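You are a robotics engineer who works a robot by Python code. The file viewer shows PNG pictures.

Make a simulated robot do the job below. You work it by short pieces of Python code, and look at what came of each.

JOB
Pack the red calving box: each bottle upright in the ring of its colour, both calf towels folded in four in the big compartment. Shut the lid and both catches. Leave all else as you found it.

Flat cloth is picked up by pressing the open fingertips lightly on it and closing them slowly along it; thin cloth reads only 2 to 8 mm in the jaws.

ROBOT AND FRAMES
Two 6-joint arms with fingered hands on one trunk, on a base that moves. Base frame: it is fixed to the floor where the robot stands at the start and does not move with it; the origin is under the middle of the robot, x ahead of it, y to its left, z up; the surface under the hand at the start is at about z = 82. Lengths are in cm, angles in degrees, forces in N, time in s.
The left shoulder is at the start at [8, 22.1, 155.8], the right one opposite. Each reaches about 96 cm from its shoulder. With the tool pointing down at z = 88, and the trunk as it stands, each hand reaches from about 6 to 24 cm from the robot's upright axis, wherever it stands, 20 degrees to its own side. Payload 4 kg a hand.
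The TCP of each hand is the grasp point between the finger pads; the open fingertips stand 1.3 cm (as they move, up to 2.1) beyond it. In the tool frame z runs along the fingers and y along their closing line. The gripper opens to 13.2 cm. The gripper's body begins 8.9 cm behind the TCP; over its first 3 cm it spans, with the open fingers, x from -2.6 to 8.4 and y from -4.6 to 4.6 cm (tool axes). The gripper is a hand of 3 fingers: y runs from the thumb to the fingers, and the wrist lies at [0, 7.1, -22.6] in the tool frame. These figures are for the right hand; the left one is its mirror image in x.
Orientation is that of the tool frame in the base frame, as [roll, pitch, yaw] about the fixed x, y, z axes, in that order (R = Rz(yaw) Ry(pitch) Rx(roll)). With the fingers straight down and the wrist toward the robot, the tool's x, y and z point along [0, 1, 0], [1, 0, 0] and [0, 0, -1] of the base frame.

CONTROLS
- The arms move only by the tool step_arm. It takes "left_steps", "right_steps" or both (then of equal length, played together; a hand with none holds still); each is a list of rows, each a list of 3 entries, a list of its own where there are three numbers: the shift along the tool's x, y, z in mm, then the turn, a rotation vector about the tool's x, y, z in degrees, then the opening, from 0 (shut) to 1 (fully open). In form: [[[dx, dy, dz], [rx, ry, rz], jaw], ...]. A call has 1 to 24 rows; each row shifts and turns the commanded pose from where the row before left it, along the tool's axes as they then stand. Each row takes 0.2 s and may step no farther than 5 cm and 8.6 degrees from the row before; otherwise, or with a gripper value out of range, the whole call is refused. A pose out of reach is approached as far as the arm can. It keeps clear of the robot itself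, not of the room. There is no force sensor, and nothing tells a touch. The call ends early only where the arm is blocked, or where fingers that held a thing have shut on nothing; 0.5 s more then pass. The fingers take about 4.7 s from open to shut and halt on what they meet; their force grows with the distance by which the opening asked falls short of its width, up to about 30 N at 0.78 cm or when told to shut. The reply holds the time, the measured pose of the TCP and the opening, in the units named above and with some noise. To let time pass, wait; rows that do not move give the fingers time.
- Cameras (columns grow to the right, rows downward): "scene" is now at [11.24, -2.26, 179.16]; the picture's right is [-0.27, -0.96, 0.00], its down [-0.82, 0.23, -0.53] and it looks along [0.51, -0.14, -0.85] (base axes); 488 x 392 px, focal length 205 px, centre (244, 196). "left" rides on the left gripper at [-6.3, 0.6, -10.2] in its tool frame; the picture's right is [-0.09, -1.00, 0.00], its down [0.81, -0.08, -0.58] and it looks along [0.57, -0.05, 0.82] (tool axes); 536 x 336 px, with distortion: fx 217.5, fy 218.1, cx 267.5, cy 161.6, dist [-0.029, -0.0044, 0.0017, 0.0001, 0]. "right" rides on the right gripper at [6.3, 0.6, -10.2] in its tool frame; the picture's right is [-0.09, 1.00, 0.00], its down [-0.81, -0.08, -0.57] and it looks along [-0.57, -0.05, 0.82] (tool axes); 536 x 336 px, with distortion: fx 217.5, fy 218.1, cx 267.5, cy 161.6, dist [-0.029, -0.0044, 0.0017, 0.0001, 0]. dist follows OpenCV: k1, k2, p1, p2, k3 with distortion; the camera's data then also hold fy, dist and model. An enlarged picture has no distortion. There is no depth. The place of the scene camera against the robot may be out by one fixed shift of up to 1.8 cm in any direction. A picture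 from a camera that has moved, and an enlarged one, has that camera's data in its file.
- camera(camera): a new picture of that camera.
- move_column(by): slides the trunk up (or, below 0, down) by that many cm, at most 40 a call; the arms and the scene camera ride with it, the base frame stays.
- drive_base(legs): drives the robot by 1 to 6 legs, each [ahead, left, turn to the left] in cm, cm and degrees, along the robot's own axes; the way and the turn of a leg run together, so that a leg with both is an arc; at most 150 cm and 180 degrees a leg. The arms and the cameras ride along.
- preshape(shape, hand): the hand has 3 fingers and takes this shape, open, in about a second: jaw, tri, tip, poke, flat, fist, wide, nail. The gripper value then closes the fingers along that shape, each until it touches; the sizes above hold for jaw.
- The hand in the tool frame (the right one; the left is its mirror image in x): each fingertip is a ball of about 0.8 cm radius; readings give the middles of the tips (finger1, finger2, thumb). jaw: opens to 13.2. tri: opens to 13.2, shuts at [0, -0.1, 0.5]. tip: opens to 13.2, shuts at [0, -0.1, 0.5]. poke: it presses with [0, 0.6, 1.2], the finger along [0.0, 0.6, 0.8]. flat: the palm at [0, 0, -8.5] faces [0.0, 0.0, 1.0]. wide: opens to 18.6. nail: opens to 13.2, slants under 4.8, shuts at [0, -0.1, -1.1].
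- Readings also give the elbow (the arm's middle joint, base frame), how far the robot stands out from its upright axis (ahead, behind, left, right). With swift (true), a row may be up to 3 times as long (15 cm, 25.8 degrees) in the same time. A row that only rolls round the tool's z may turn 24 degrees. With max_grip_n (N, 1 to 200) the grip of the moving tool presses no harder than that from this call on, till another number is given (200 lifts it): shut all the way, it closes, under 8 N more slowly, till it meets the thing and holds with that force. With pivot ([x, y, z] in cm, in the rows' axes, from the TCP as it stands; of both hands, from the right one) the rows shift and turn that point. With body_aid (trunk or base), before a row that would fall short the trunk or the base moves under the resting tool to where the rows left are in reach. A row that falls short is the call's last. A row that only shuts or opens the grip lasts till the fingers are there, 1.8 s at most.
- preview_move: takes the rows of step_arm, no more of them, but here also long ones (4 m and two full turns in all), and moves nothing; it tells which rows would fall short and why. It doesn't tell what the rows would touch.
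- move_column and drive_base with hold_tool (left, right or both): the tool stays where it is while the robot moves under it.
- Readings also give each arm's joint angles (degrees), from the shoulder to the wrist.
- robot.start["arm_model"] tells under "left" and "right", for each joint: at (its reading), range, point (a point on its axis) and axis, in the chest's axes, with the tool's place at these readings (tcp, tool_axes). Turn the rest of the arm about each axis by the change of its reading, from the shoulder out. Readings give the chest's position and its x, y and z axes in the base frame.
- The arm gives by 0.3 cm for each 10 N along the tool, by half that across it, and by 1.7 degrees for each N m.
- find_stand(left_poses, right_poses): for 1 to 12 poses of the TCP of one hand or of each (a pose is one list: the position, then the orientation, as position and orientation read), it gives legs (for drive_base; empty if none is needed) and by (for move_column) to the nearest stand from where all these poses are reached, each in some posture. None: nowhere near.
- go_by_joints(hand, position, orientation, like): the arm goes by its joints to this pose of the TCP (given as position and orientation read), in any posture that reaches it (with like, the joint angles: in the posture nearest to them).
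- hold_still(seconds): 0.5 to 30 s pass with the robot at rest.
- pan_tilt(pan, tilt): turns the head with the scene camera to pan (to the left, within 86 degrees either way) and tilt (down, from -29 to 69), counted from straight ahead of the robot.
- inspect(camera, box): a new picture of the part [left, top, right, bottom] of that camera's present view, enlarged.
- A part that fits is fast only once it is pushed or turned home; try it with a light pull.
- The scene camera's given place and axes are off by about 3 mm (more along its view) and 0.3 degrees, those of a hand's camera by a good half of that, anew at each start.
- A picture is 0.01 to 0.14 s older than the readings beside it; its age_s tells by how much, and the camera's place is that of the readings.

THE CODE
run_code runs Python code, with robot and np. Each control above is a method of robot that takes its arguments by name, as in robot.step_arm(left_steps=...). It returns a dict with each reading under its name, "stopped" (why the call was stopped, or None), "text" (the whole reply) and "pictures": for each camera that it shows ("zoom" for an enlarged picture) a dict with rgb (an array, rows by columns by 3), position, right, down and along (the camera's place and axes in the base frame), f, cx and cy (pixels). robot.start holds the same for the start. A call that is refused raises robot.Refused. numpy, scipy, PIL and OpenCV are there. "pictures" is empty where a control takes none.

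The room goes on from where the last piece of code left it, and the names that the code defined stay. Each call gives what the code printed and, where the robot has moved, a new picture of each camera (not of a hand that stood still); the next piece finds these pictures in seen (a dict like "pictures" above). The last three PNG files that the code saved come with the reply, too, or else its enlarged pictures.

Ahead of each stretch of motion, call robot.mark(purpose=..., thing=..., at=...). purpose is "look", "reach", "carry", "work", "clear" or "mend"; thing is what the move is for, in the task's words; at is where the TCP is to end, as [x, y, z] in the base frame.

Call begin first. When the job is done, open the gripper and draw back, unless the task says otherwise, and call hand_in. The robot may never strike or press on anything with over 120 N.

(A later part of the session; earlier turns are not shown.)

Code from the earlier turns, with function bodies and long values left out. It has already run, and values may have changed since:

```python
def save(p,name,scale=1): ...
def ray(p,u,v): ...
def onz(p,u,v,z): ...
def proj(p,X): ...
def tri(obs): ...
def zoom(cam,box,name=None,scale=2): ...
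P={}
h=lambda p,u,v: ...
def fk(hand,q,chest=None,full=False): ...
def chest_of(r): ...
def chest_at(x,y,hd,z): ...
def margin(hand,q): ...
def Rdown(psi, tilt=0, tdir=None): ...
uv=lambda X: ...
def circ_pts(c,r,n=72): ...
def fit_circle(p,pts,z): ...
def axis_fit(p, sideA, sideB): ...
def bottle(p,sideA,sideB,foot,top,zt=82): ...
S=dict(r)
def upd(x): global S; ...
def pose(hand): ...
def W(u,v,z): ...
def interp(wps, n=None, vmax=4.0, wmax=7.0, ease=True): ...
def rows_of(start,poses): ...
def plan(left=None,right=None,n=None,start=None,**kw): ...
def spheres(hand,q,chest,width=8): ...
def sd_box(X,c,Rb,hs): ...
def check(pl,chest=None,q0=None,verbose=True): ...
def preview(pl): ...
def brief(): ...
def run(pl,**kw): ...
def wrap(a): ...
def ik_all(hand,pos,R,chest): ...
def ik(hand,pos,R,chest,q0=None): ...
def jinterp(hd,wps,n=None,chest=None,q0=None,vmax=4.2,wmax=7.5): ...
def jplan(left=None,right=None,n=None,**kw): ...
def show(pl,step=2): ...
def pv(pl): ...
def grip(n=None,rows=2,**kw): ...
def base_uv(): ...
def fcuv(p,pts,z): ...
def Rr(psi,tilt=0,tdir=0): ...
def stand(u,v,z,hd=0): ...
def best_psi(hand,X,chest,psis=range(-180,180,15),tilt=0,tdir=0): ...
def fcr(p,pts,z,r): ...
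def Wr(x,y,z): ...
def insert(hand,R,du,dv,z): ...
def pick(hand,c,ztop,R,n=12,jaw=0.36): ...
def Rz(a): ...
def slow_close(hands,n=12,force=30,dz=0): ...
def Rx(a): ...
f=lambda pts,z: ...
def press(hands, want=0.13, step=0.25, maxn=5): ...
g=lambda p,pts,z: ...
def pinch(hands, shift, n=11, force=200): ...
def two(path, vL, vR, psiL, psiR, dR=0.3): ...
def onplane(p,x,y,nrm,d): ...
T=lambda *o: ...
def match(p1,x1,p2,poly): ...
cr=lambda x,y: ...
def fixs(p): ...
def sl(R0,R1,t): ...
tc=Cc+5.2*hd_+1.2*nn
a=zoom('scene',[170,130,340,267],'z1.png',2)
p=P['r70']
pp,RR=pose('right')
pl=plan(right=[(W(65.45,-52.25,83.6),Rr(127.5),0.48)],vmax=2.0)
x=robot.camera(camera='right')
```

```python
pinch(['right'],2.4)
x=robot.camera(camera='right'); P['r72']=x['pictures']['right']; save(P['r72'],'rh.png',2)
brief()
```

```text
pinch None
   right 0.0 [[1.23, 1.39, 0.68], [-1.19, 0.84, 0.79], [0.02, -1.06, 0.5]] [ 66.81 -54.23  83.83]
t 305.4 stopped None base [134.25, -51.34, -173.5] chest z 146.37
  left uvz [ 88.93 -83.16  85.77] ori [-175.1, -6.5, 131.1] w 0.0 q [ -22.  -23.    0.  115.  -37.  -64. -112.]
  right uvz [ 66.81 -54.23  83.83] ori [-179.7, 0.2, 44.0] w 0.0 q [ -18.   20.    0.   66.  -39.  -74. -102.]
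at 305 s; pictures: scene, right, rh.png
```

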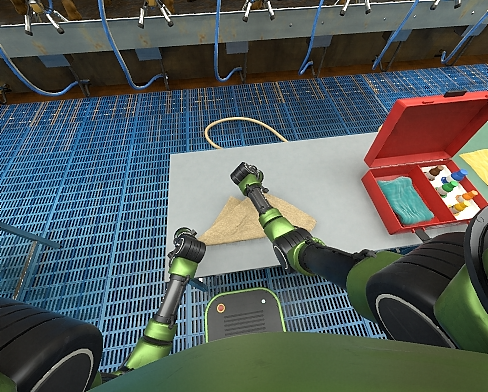

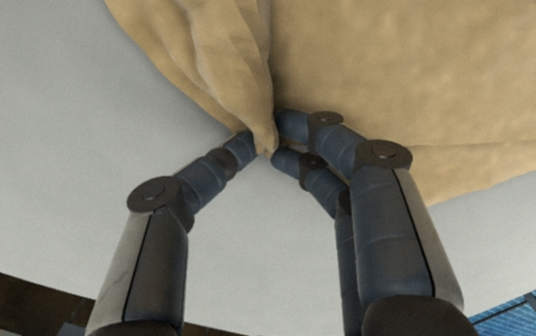

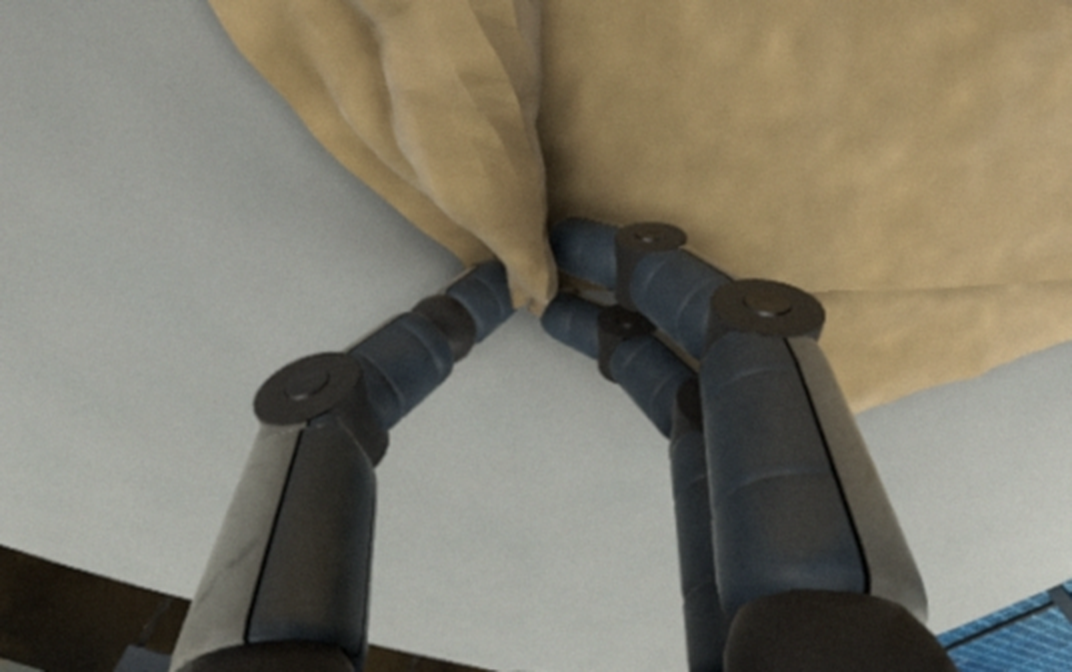

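```python
def tab(ch,vL,vR,pts):
    for (u,z,tl,psL,psR) in pts:
        o=[]
        for hd,v,ps in (('left',vL,psL),('right',vR,psR)):
            q,e=ik(hd,W(u,v,z),Rr(ps,tl,0),ch)
            o.append('%s e%.1f m%.0f J6 %.0f J7 %.0f J4 %.0f'%(hd[0],e,margin(hd,q),q[5],q[6],q[3]))
        print((u,z,tl),*o,sep=' | ')
pts=[(72,121,30,-150,100),(72,116,25,-150,100),(80,108,20,-150,100),(88,100,15,-150,100),(80,96,15,-150,100),(72,86,15,-150,100)]
tab(chest_of(S),-82,-45,pts)
print()
tab(stand(127.3,-4,146.4),-46,-9,[(u,z,t_,-145,115) for u,z,t_,_,_ in pts])
print()
tab(stand(127.3,-30,146.4),-48,-11,pts)
```

```text
(72, 121, 30) | l e0.0 m11 J6 -87 J7 -145 J4 136 | r e0.0 m4 J6 -111 J7 -113 J4 131
(72, 116, 25) | l e0.0 m15 J6 -85 J7 -143 J4 132 | r e0.0 m6 J6 -109 J7 -110 J4 126
(80, 108, 20) | l e0.0 m11 J6 -82 J7 -135 J4 136 | r e0.0 m8 J6 -107 J7 -104 J4 132
(88, 100, 15) | l e0.0 m12 J6 -77 J7 -124 J4 135 | r e0.0 m12 J6 -103 J7 -94 J4 133
(80, 96, 15) | l e0.0 m27 J6 -69 J7 -126 J4 120 | r e0.0 m19 J6 -96 J7 -93 J4 116
(72, 86, 15) | l e0.0 m54 J6 -53 J7 -118 J4 93 | r e0.0 m34 J6 -81 J7 -82 J4 88

(72, 121, 30) | l e0.0 m8 J6 -81 J7 -164 J4 133 | r e0.0 m2 J6 -113 J7 -102 J4 109
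(72, 116, 25) | l e0.0 m7 J6 -78 J7 -165 J4 129 | r e0.0 m2 J6 -113 J7 -99 J4 105
(80, 108, 20) | l e0.0 m1 J6 -72 J7 -171 J4 133 | r e0.0 m-2 J6 -117 J7 -92 J4 109
(88, 100, 15) | l e0.0 m-6 J6 -63 J7 178 J4 132 | r e0.0 m-5 J6 -120 J7 -80 J4 109
(80, 96, 15) | l e0.0 m-0 J6 -56 J7 -172 J4 117 | r e0.0 m6 J6 -109 J7 -78 J4 95
(72, 86, 15) | l e0.0 m8 J6 -39 J7 -164 J4 91 | r e0.0 m25 J6 -90 J7 -67 J4 66

(72, 121, 30) | l e0.0 m8 J6 -86 J7 -147 J4 139 | r e0.0 m2 J6 -113 J7 -111 J4 131
(72, 116, 25) | l e0.0 m13 J6 -84 J7 -145 J4 134 | r e0.0 m4 J6 -111 J7 -108 J4 127
(80, 108, 20) | l e0.0 m9 J6 -79 J7 -139 J4 138 | r e0.0 m5 J6 -110 J7 -101 J4 132
(88, 100, 15) | l e0.0 m10 J6 -72 J7 -127 J4 137 | r e0.0 m8 J6 -107 J7 -90 J4 132
(80, 96, 15) | l e0.0 m25 J6 -66 J7 -130 J4 122 | r e0.0 m16 J6 -99 J7 -89 J4 116
(72, 86, 15) | l e0.0 m50 J6 -51 J7 -122 J4 95 | r e0.0 m31 J6 -84 J7 -79 J4 89
at 305 s; pictures: none, as the robot has not moved
```

```python
pl=plan(left=[(W(87.5,-83,94),Rr(-146,10,-10),0),(W(80,-82.3,108),Rr(-148,20,-4),0),(W(72,-81.5,120.5),Rr(-150,28,0),0)],
        right=[(W(68,-52.3,93),Rr(124,6,0),0),(W(70.5,-47.3,108),Rr(116,19,0),0),(W(72,-44.7,120.5),Rr(108,30,0),0)],vmax=2.8,wmax=5)
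check(pl); ok=pv(pl)
print([round(float(np.linalg.norm(x[0]-y[0])),1) for x,y in zip(pl['left'][1],pl['right'][1])])
```

```text
left 15 rows ikerr 0.00 margin 10 jump 4 q [ -19.   13.    0.  135.  -35.  -89. -145.] {'table': (6.9, 'hand(0, 2.4, -4.5)', 0), 'box': (79.9, 'wrist', 0), 'lid': (81.7, 'wrist', 14)}
right 15 rows ikerr 0.00 margin 10 jump 7 q [ -11.   17.    0.  132.  -47. -105. -118.] {'table': (5.1, 'hand(0, 2.4, -4.5)', 0), 'box': (48.5, 'elbow', 10), 'lid': (45.7, 'hand(0, -3, -9)', 12)}
preview ok
[36.5, 36.4, 36.3, 36.2, 36.0, 35.9, 35.8, 35.8, 35.9, 36.0, 36.1, 36.3, 36.5, 36.7, 36.8]
at 305 s; pictures: scene
```

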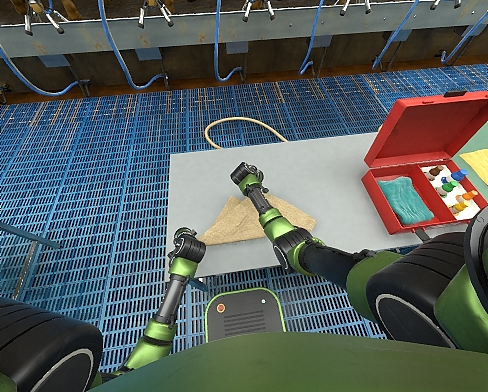

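```python
robot.mark(purpose='work',thing='beige calf towel',at=W(72,-44.7,120.5).round(1).tolist())
run(pl); brief()
a=zoom('scene',[120,100,350,285],'z1.png',2); P['s73']=a
for c_ in ('left','right'):
    x=robot.camera(camera=c_); P[c_[0]+'73']=x['pictures'][c_]; save(x['pictures'][c_],c_[0]+'h.png',2)
```

```text
left err [-0.02  0.25 -0.03] 0.4 deg
right err [-0.07  0.19 -0.24] 0.3 deg
t 309.1 stopped None base [134.24, -51.34, -173.5] chest z 146.37
  left uvz [ 71.98 -81.25 120.47] ori [-155.4, -13.3, 124.0] w 0.0 q [ -19.   12.    0.  136.  -36.  -90. -145.]
  right uvz [ 71.93 -44.51 120.26] ori [-170.1, 28.2, 27.3] w 0.11 q [ -11.   16.    0.  133.  -47. -106. -118.]
at 311 s; pictures: scene, right, left, z1.png, lh.png, rh.png
```

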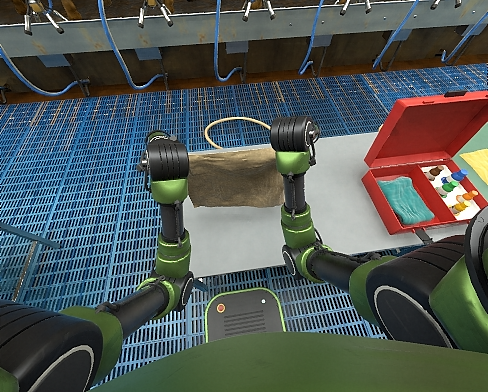

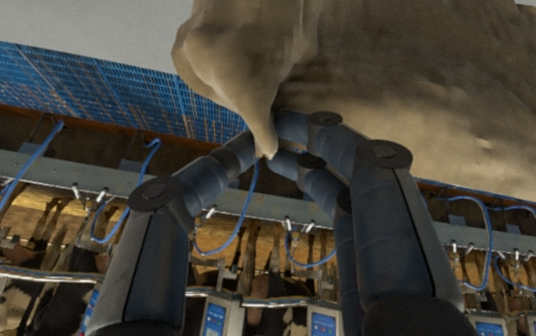

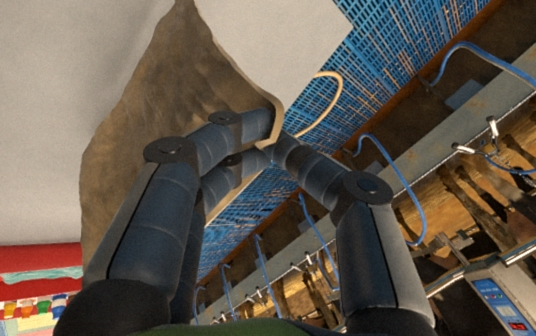

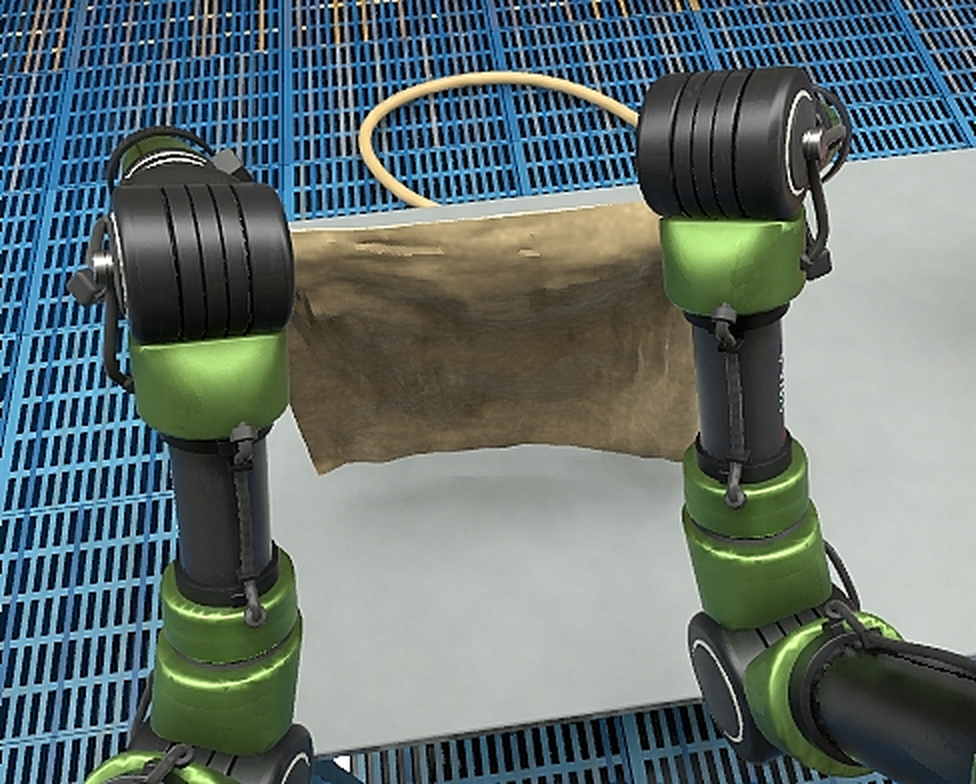

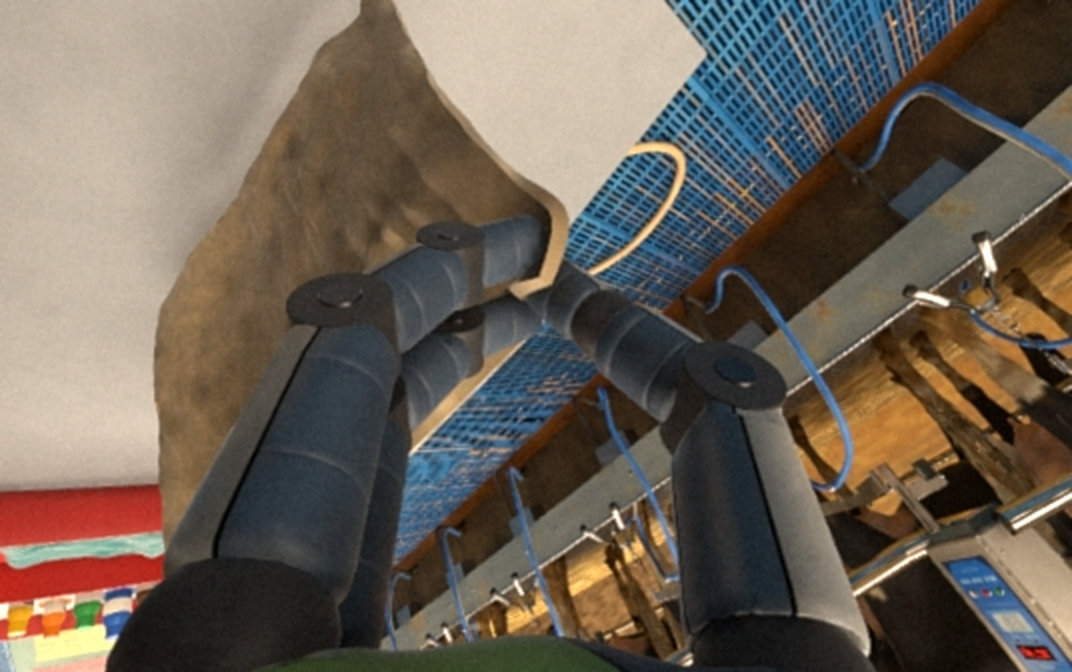

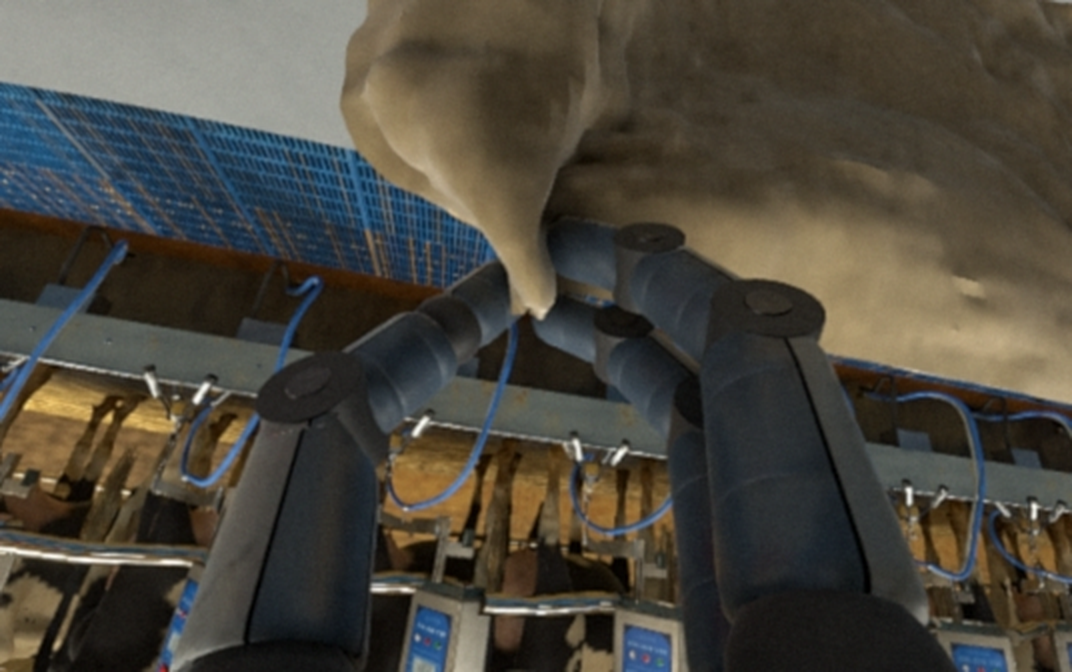

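```python
a=zoom('scene',[170,150,310,262],'z1.png',2); P['s74']=a
for z in (82.3,84,86,88): 
    a=P['s73']; print(z,f([(320,474),(530,445),(690,463)],z))
a=P['s73']
print(T((fixs(a),320/2,474/2),(P['l73'],189,-2)))
```

```text
82.3 [[72.3, -82.8], [72.1, -59.2], [76.9, -41.8]]
84 [[73.2, -82.5], [73.0, -59.3], [77.7, -42.3]]
86 [[74.2, -82.1], [74.0, -59.5], [78.6, -42.9]]
88 [[75.2, -81.7], [75.0, -59.7], [79.5, -43.4]]
([70.9, -81.6, 82.3], [1.69, 1.69])
at 315 s; pictures: z1.png
```

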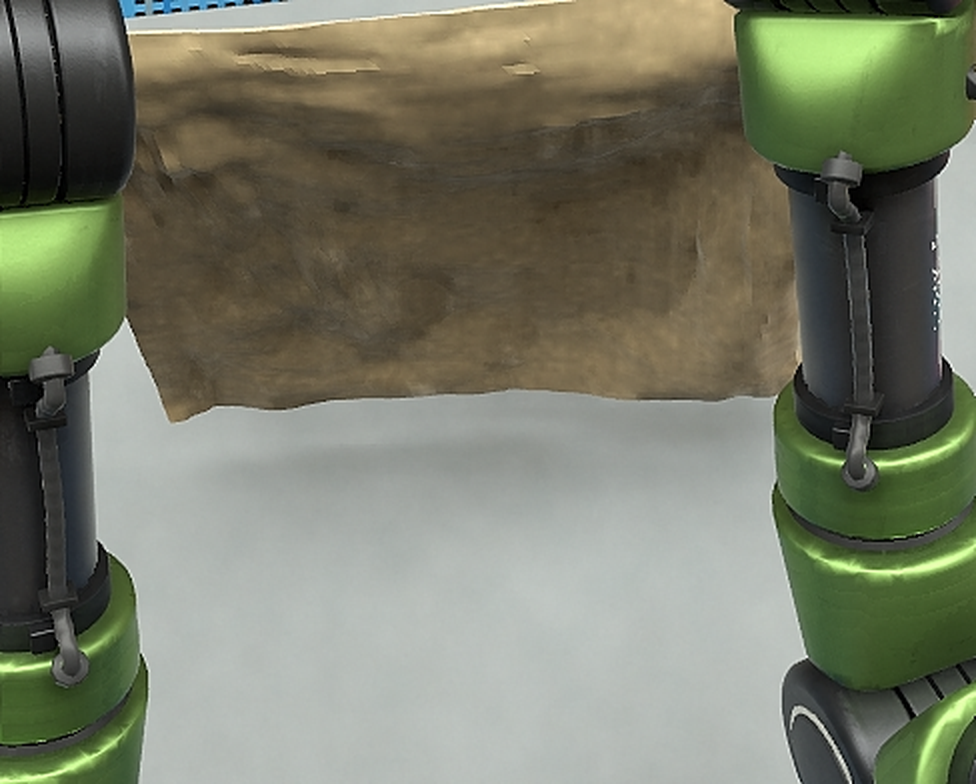

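```python
a=zoom('scene',[170,150,310,262],'z1.png',2); P['s75']=a
for c_ in ('left','right'):
    x=robot.camera(camera=c_); P[c_[0]+'75']=x['pictures'][c_]
save(P['l75'],'lh.png',2)
x=robot.camera(camera='scene'); P['S75']=x['pictures']['scene']; save(P['S75'],'sc.png',2)
```

```text
at 315 s; pictures: z1.png, lh.png, sc.png
```

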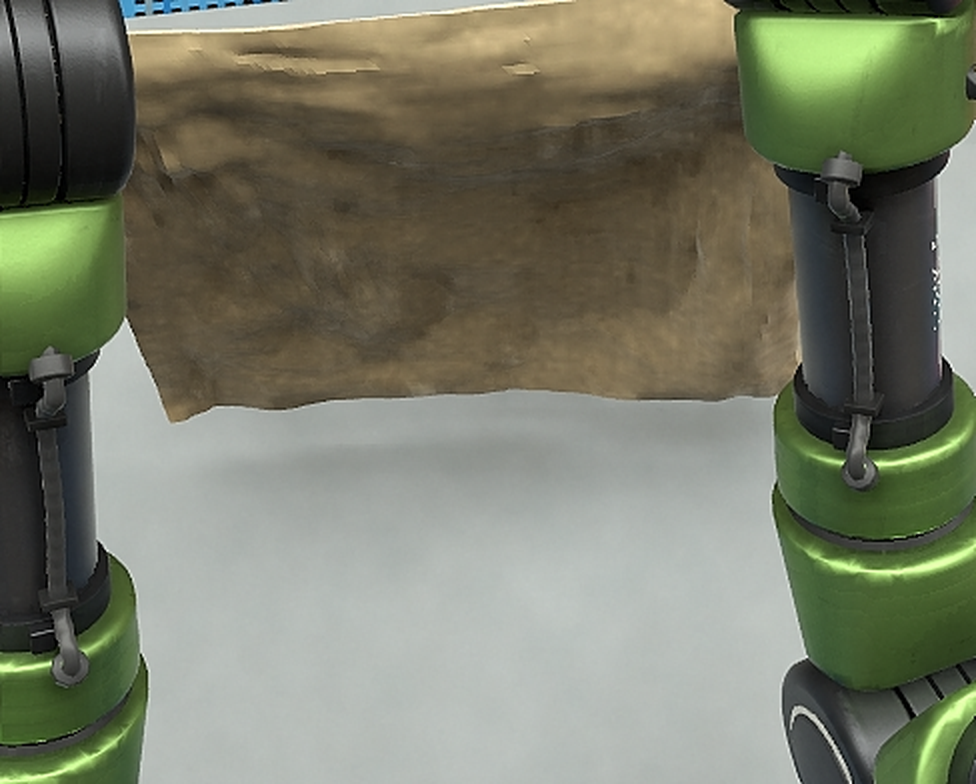

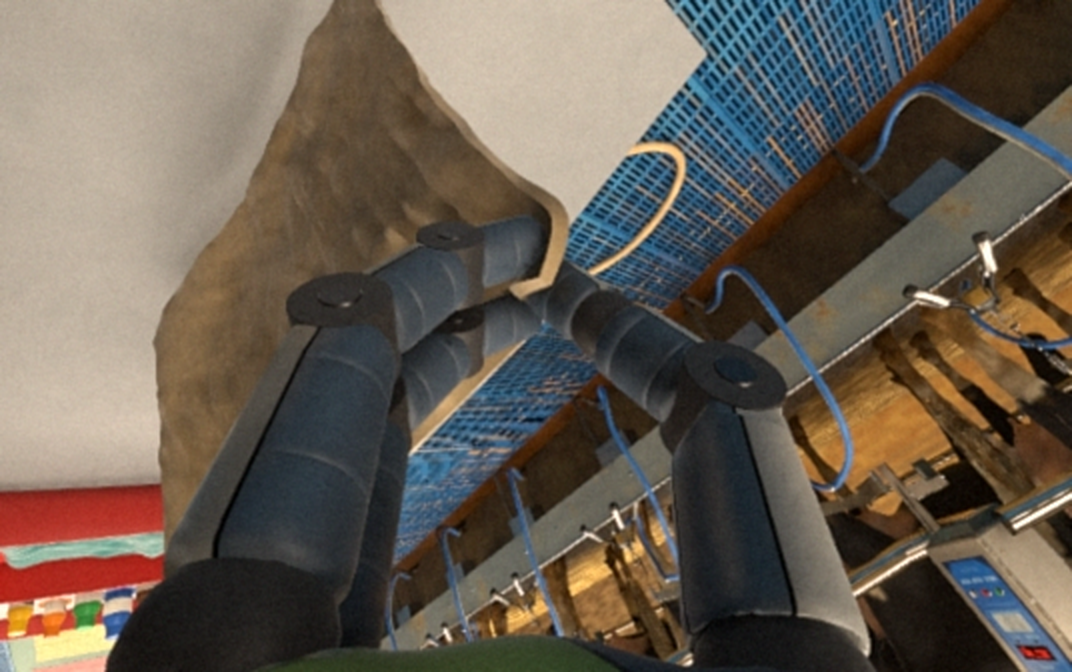

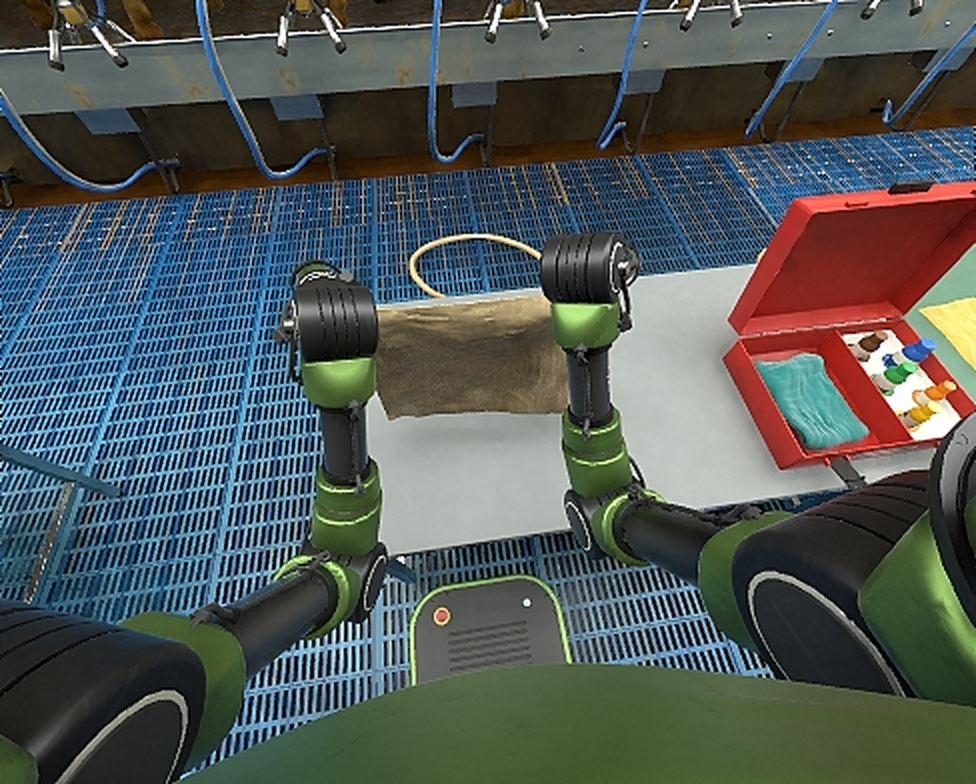

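```python
path=[(66.5,119.3,28),(66.0,117.2,27),(70,114.8,26),(76,110.3,25),(82,103.8,23),(86.5,98.3,22)]
pl=plan(left=[(W(u,-81.5,z),Rr(-150,t_,0),0) for u,z,t_ in path],right=[(W(u-0.5,-44.6,z),Rr(106,t_+2,0),0) for u,z,t_ in path],vmax=2.6,wmax=5)
check(pl); ok=pv(pl)
```

```text
left 15 rows ikerr 0.00 margin 13 jump 5 q [ -29.  -25.    0.  131.  -47.  -68. -114.] {'table': (16.9, 'hand(0, 2.4, -4.5)', 14), 'box': (80.1, 'wrist', 14), 'lid': (79.4, 'wrist', 3)}
right 15 rows ikerr 0.00 margin 11 jump 5 q [-17. -21.   0. 131. -47. -87. -88.] {'table': (17.3, 'hand(0, 2.4, -4.5)', 14), 'box': (45.6, 'hand(0, -2.4, -4.5)', 14), 'lid': (43.7, 'hand(0, -3, -9)', 3)}
preview ok
at 315 s; pictures: scene
```

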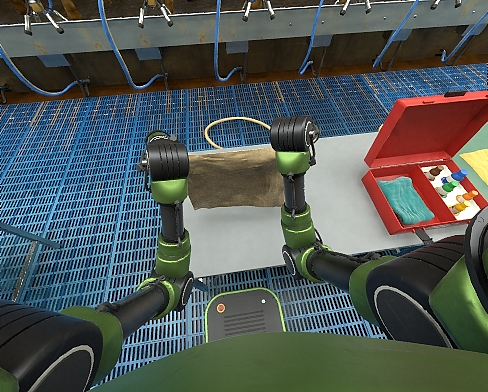

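```python
robot.mark(purpose='work',thing='beige calf towel',at=W(86,-44.6,98.3).round(1).tolist())
run(pl); brief()
a=zoom('scene',[165,160,315,280],'z1.png',2); P['s76']=a
for c_ in ('left','right'):
    x=robot.camera(camera=c_); P[c_[0]+'76']=x['pictures'][c_]; save(x['pictures'][c_],c_[0]+'h.png',2)
```

```text
left err [-0.09 -0.1  -0.05] 0.3 deg
right err [-0.06 -0.01  0.  ] 0.4 deg
t 318.1 stopped None base [134.24, -51.34, -173.5] chest z 146.37
  left uvz [ 86.41 -81.6   98.25] ori [-160.4, -10.9, 124.8] w 0.0 q [ -30.  -25.    0.  132.  -47.  -68. -113.]
  right uvz [ 85.94 -44.61  98.3 ] ori [-173.0, 23.4, 24.3] w 0.13 q [-17. -22.   0. 131. -47. -87. -88.]
at 318 s; pictures: scene, right, left, z1.png, lh.png, rh.png
```

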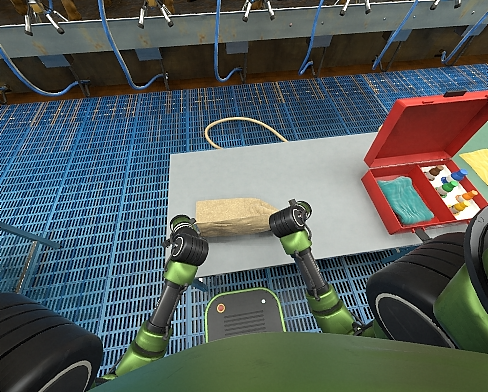

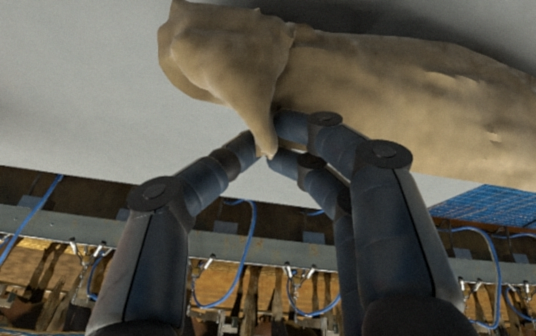

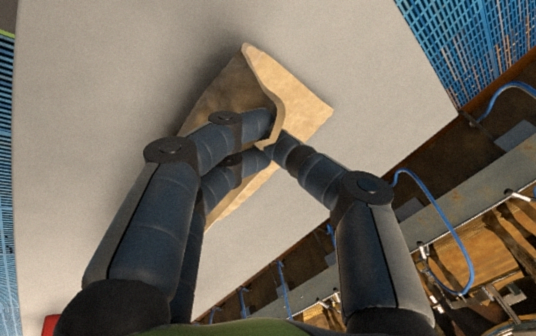

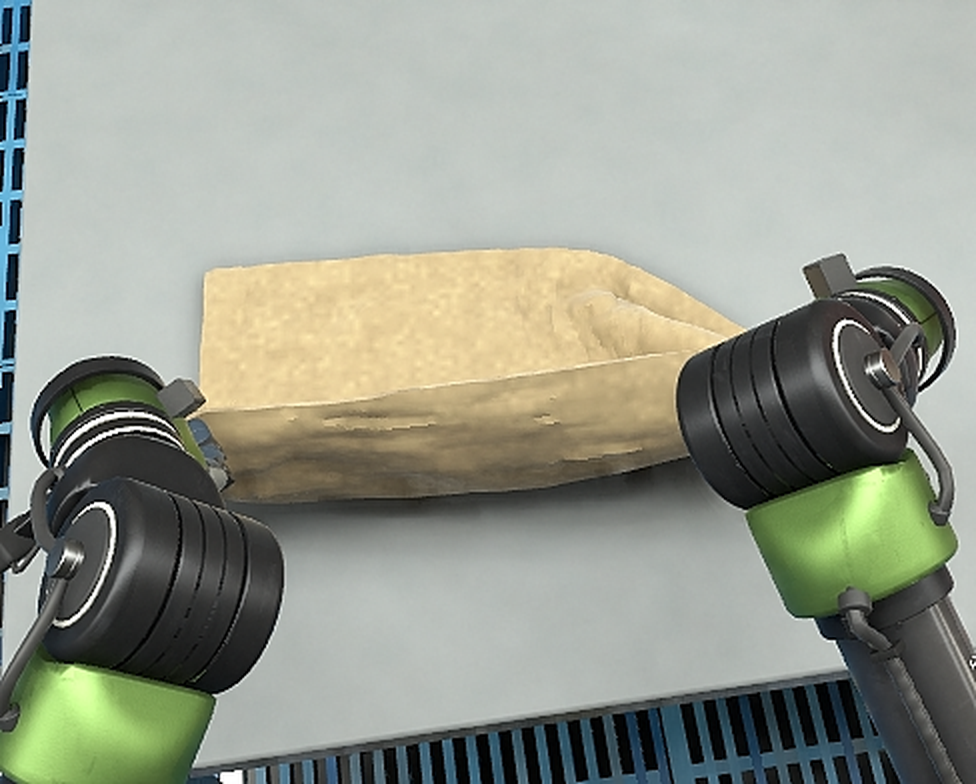

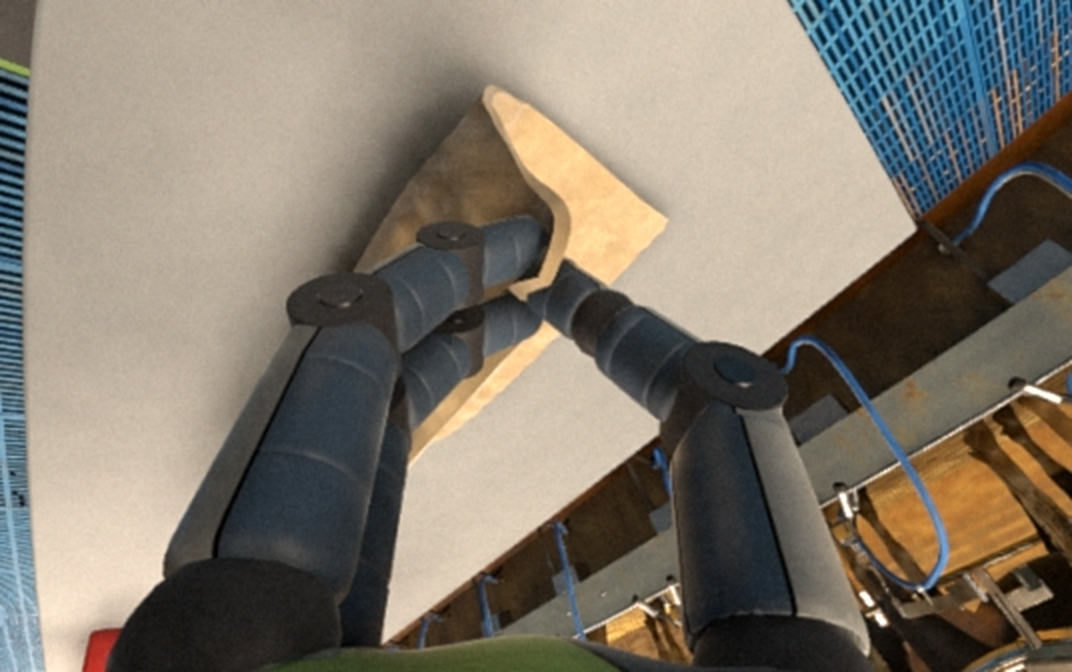

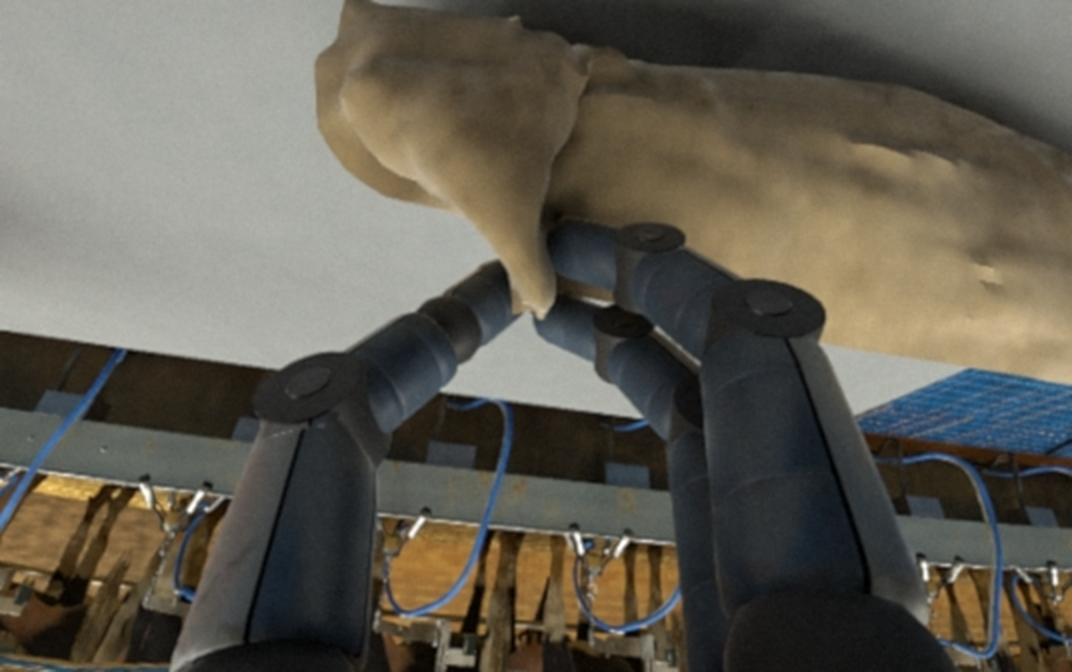

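```python
a=P['s76']
print(f([(207,270),(400,256),(590,252),(670,285),(745,330),(590,296),(200,400)],82.5))
print(g(P['l76'],[(333,110),(244,48)],82.5))
a=zoom('scene',[232,185,302,241],'z1.png',2); P['s77']=a
p=zoom('right',[120,0,330,132],'z2.png',2)
```

```text
[[66.9, -82.0], [67.8, -67.6], [69.5, -53.5], [73.1, -48.1], [77.5, -43.5], [73.1, -54.2], [77.3, -82.8]]
[[67.0, -82.2], [84.2, -82.6]]
at 318 s; pictures: z1.png, z2.png
```

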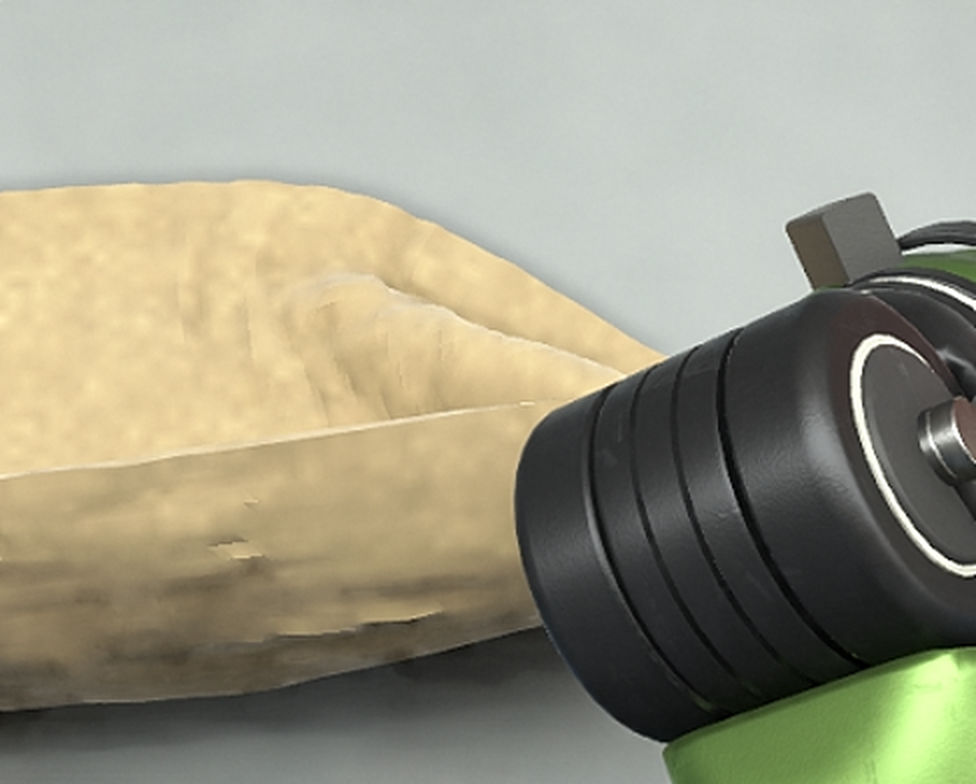

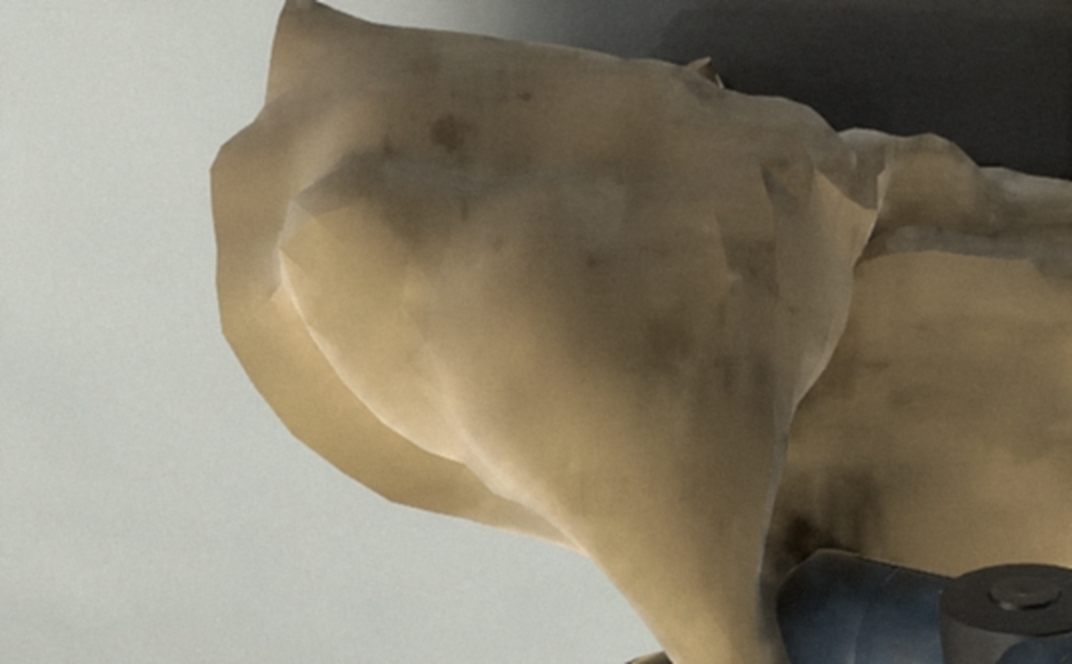

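```python
p=P['r76']
for z in (82.5,85,88,91): print(z,g(p,[(175,0),(158,32),(165,68),(190,94),(225,104),(258,9),(310,28),(450,42)],z))
a=zoom('scene',[255,195,345,267],'z1.png',2)
```

```text
82.5 [[84.9, -34.7], [81.3, -32.4], [76.8, -32.1], [73.1, -34.7], [72.3, -39.6], [85.6, -42.6], [85.0, -47.9], [87.0, -62.0]]
85 [[86.1, -35.7], [83.0, -33.6], [78.9, -33.4], [75.6, -35.7], [75.0, -40.0], [86.8, -42.6], [86.2, -47.4], [87.9, -59.9]]
88 [[87.6, -36.9], [84.9, -35.1], [81.4, -34.9], [78.7, -36.8], [78.1, -40.5], [88.1, -42.8], [87.6, -46.8], [89.1, -57.4]]
91 [[89.0, -38.0], [86.8, -36.5], [84.0, -36.4], [81.7, -38.0], [81.2, -41.0], [89.5, -42.9], [89.1, -46.2], [90.3, -55.0]]
at 318 s; pictures: z1.png
```

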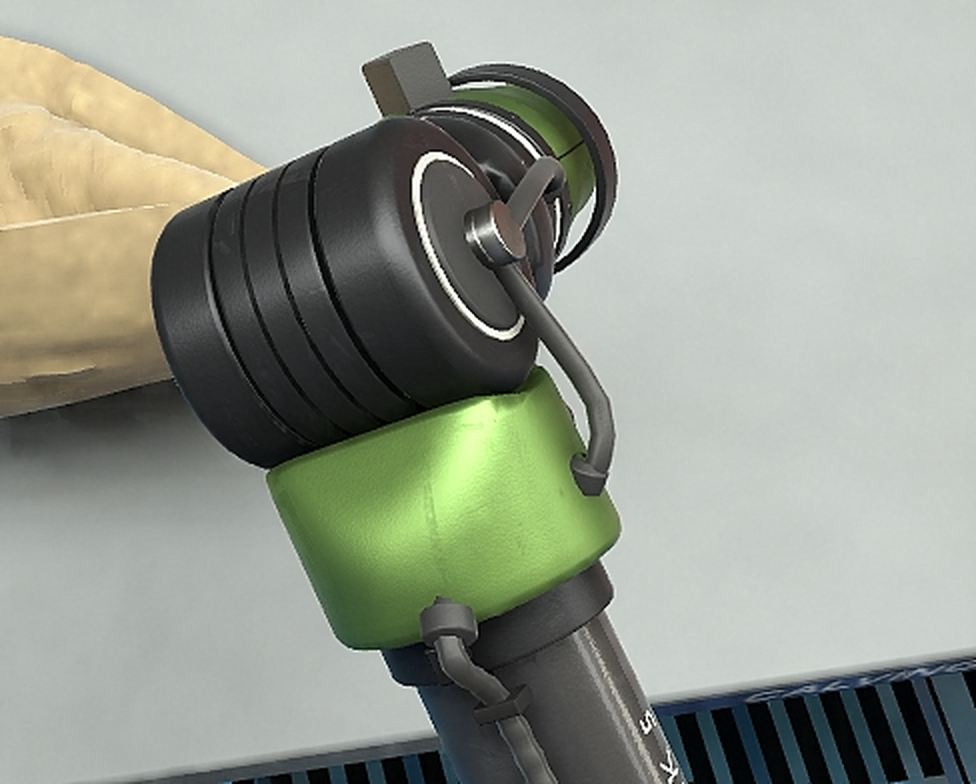

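```python
robot.mark(purpose='mend',thing='beige calf towel',at=W(104.5,-44.6,98.3).round(1).tolist())
x=upd(robot.drive_base(legs=[[-18.5,0,0]])); print(x['stopped']); brief(); print(base_uv())
a=zoom('scene',[165,120,315,240],'z1.png',2); P['s78']=a
for c_ in ('left','right'):
    x=robot.camera(camera=c_); P[c_[0]+'78']=x['pictures'][c_]; save(x['pictures'][c_],c_[0]+'h.png',2)
```

```text
None
t 319.7 stopped None base [152.63, -49.26, -173.8] chest z 146.37
  left uvz [105.51 -81.7   98.44] ori [-160.2, -10.9, 124.8] w 0.0 q [ -29.  -25.    0.  132.  -47.  -68. -114.]
  right uvz [105.04 -44.7   98.48] ori [-172.9, 23.7, 24.4] w 0.13 q [-17. -21.   0. 131. -47. -87. -88.]
[145.84 -66.73 179.5 ]
at 321 s; pictures: scene, right, left, z1.png, lh.png, rh.png
```

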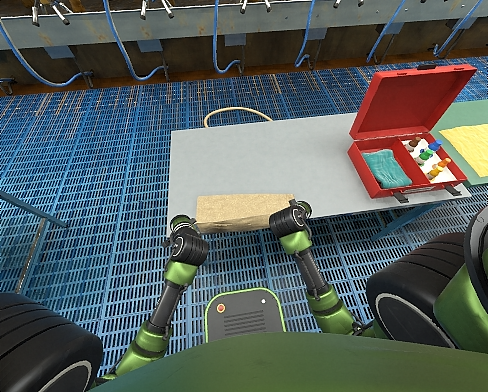

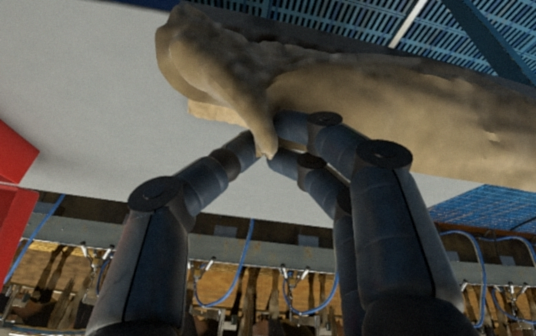

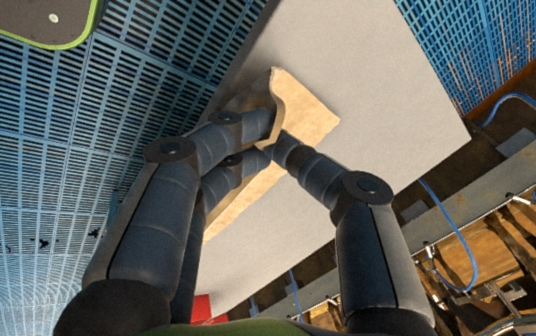

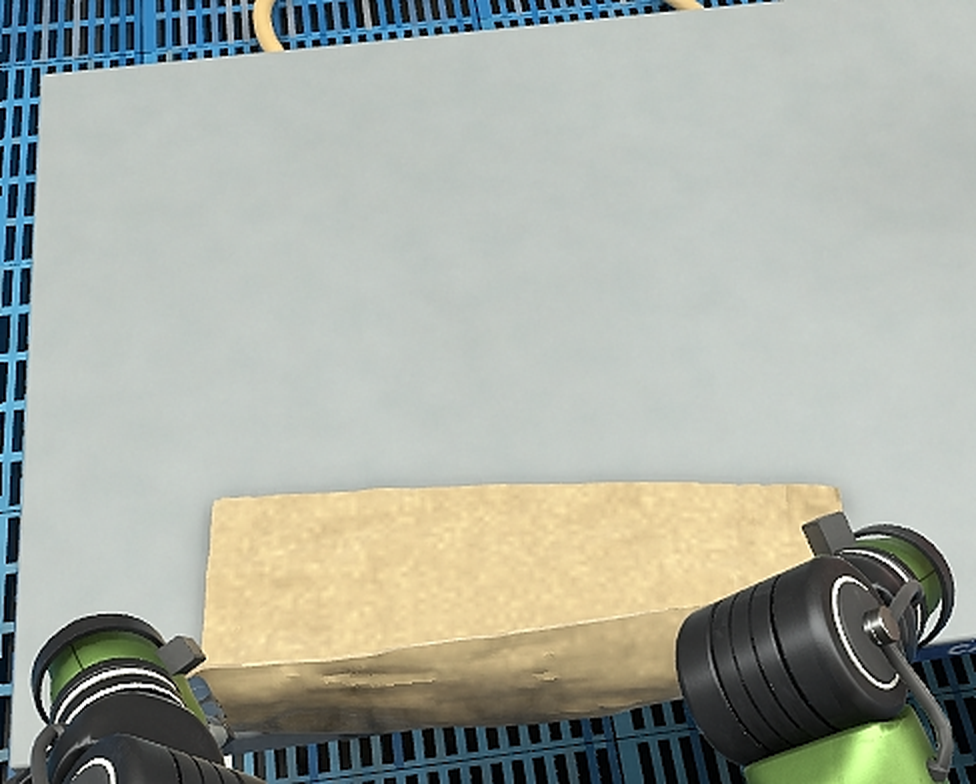

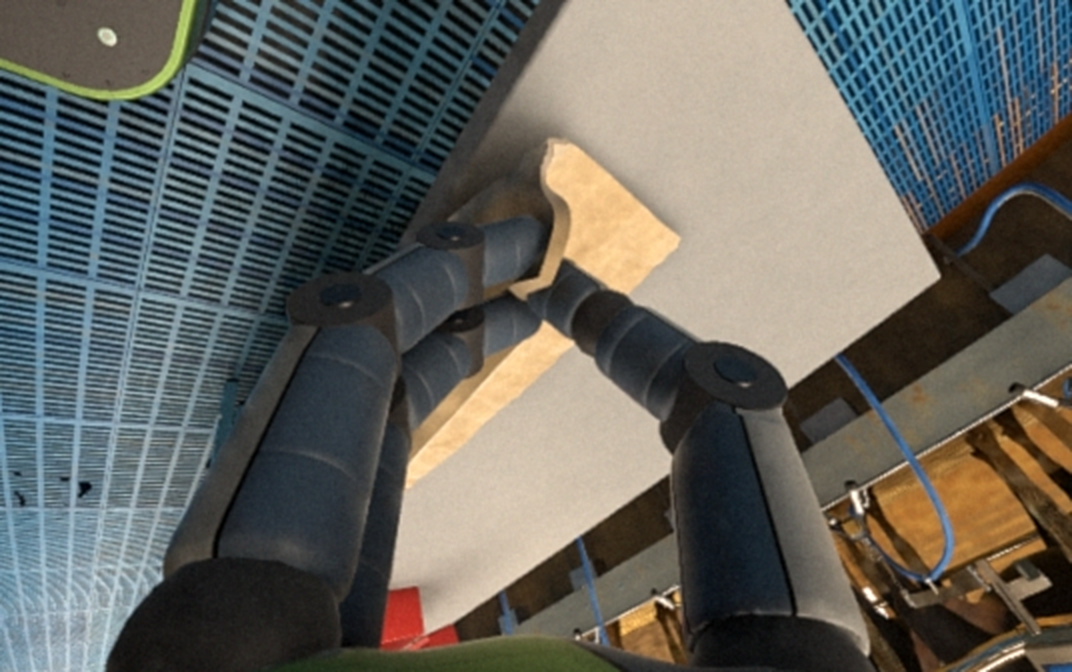

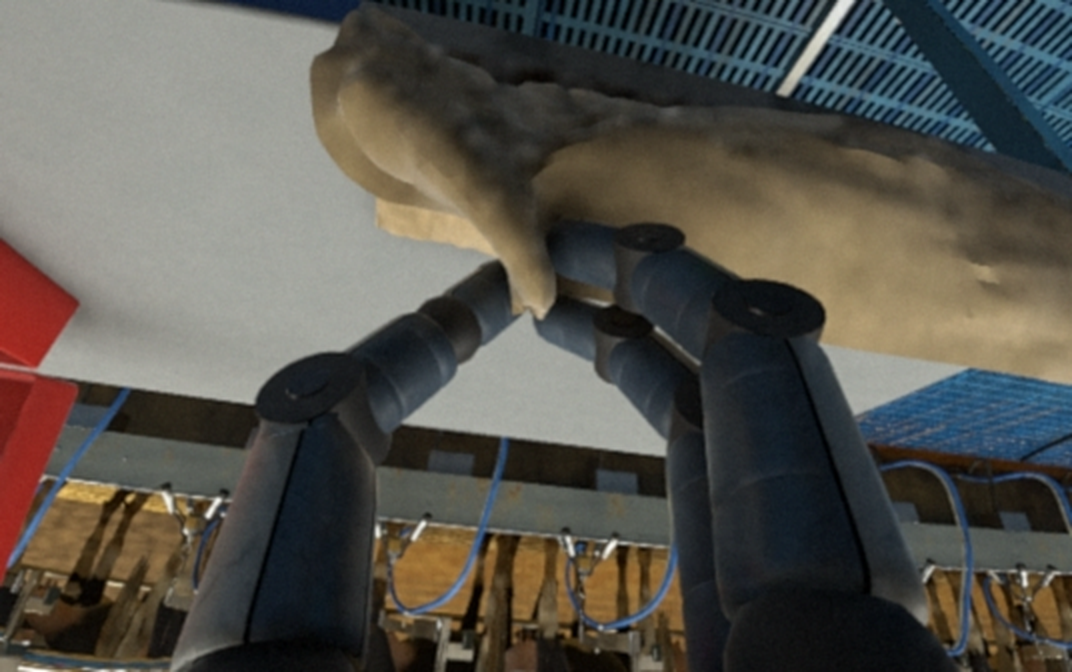

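```python
a=P['s78']
print(f([(213,499),(370,490),(530,485),(700,484),(838,487),(203,650)],82.5))
print(g(P['l78'],[(340,119),(277,70)],82.5), g(P['r78'],[(188,113),(189,101),(245,127)],82.5))
print(g(P['l78'],[(470,138),(395,0),(284,0),(200,120)],82.2))
p=zoom('right',[160,80,280,155],'z2.png',2)
a=zoom('scene',[255,175,315,223],'z1.png',2)
```

```text
[[82.8, -81.5], [83.7, -69.7], [85.0, -57.7], [86.7, -44.9], [88.5, -34.6], [95.1, -82.6]]
[[82.9, -81.7], [98.1, -82.6]] [[87.7, -34.0], [90.4, -34.5], [86.6, -42.9]]
[[35.2, -96.4], [90.4, -96.5], [101.9, -88.6], [103.1, -72.2]]
at 321 s; pictures: z2.png, z1.png
```

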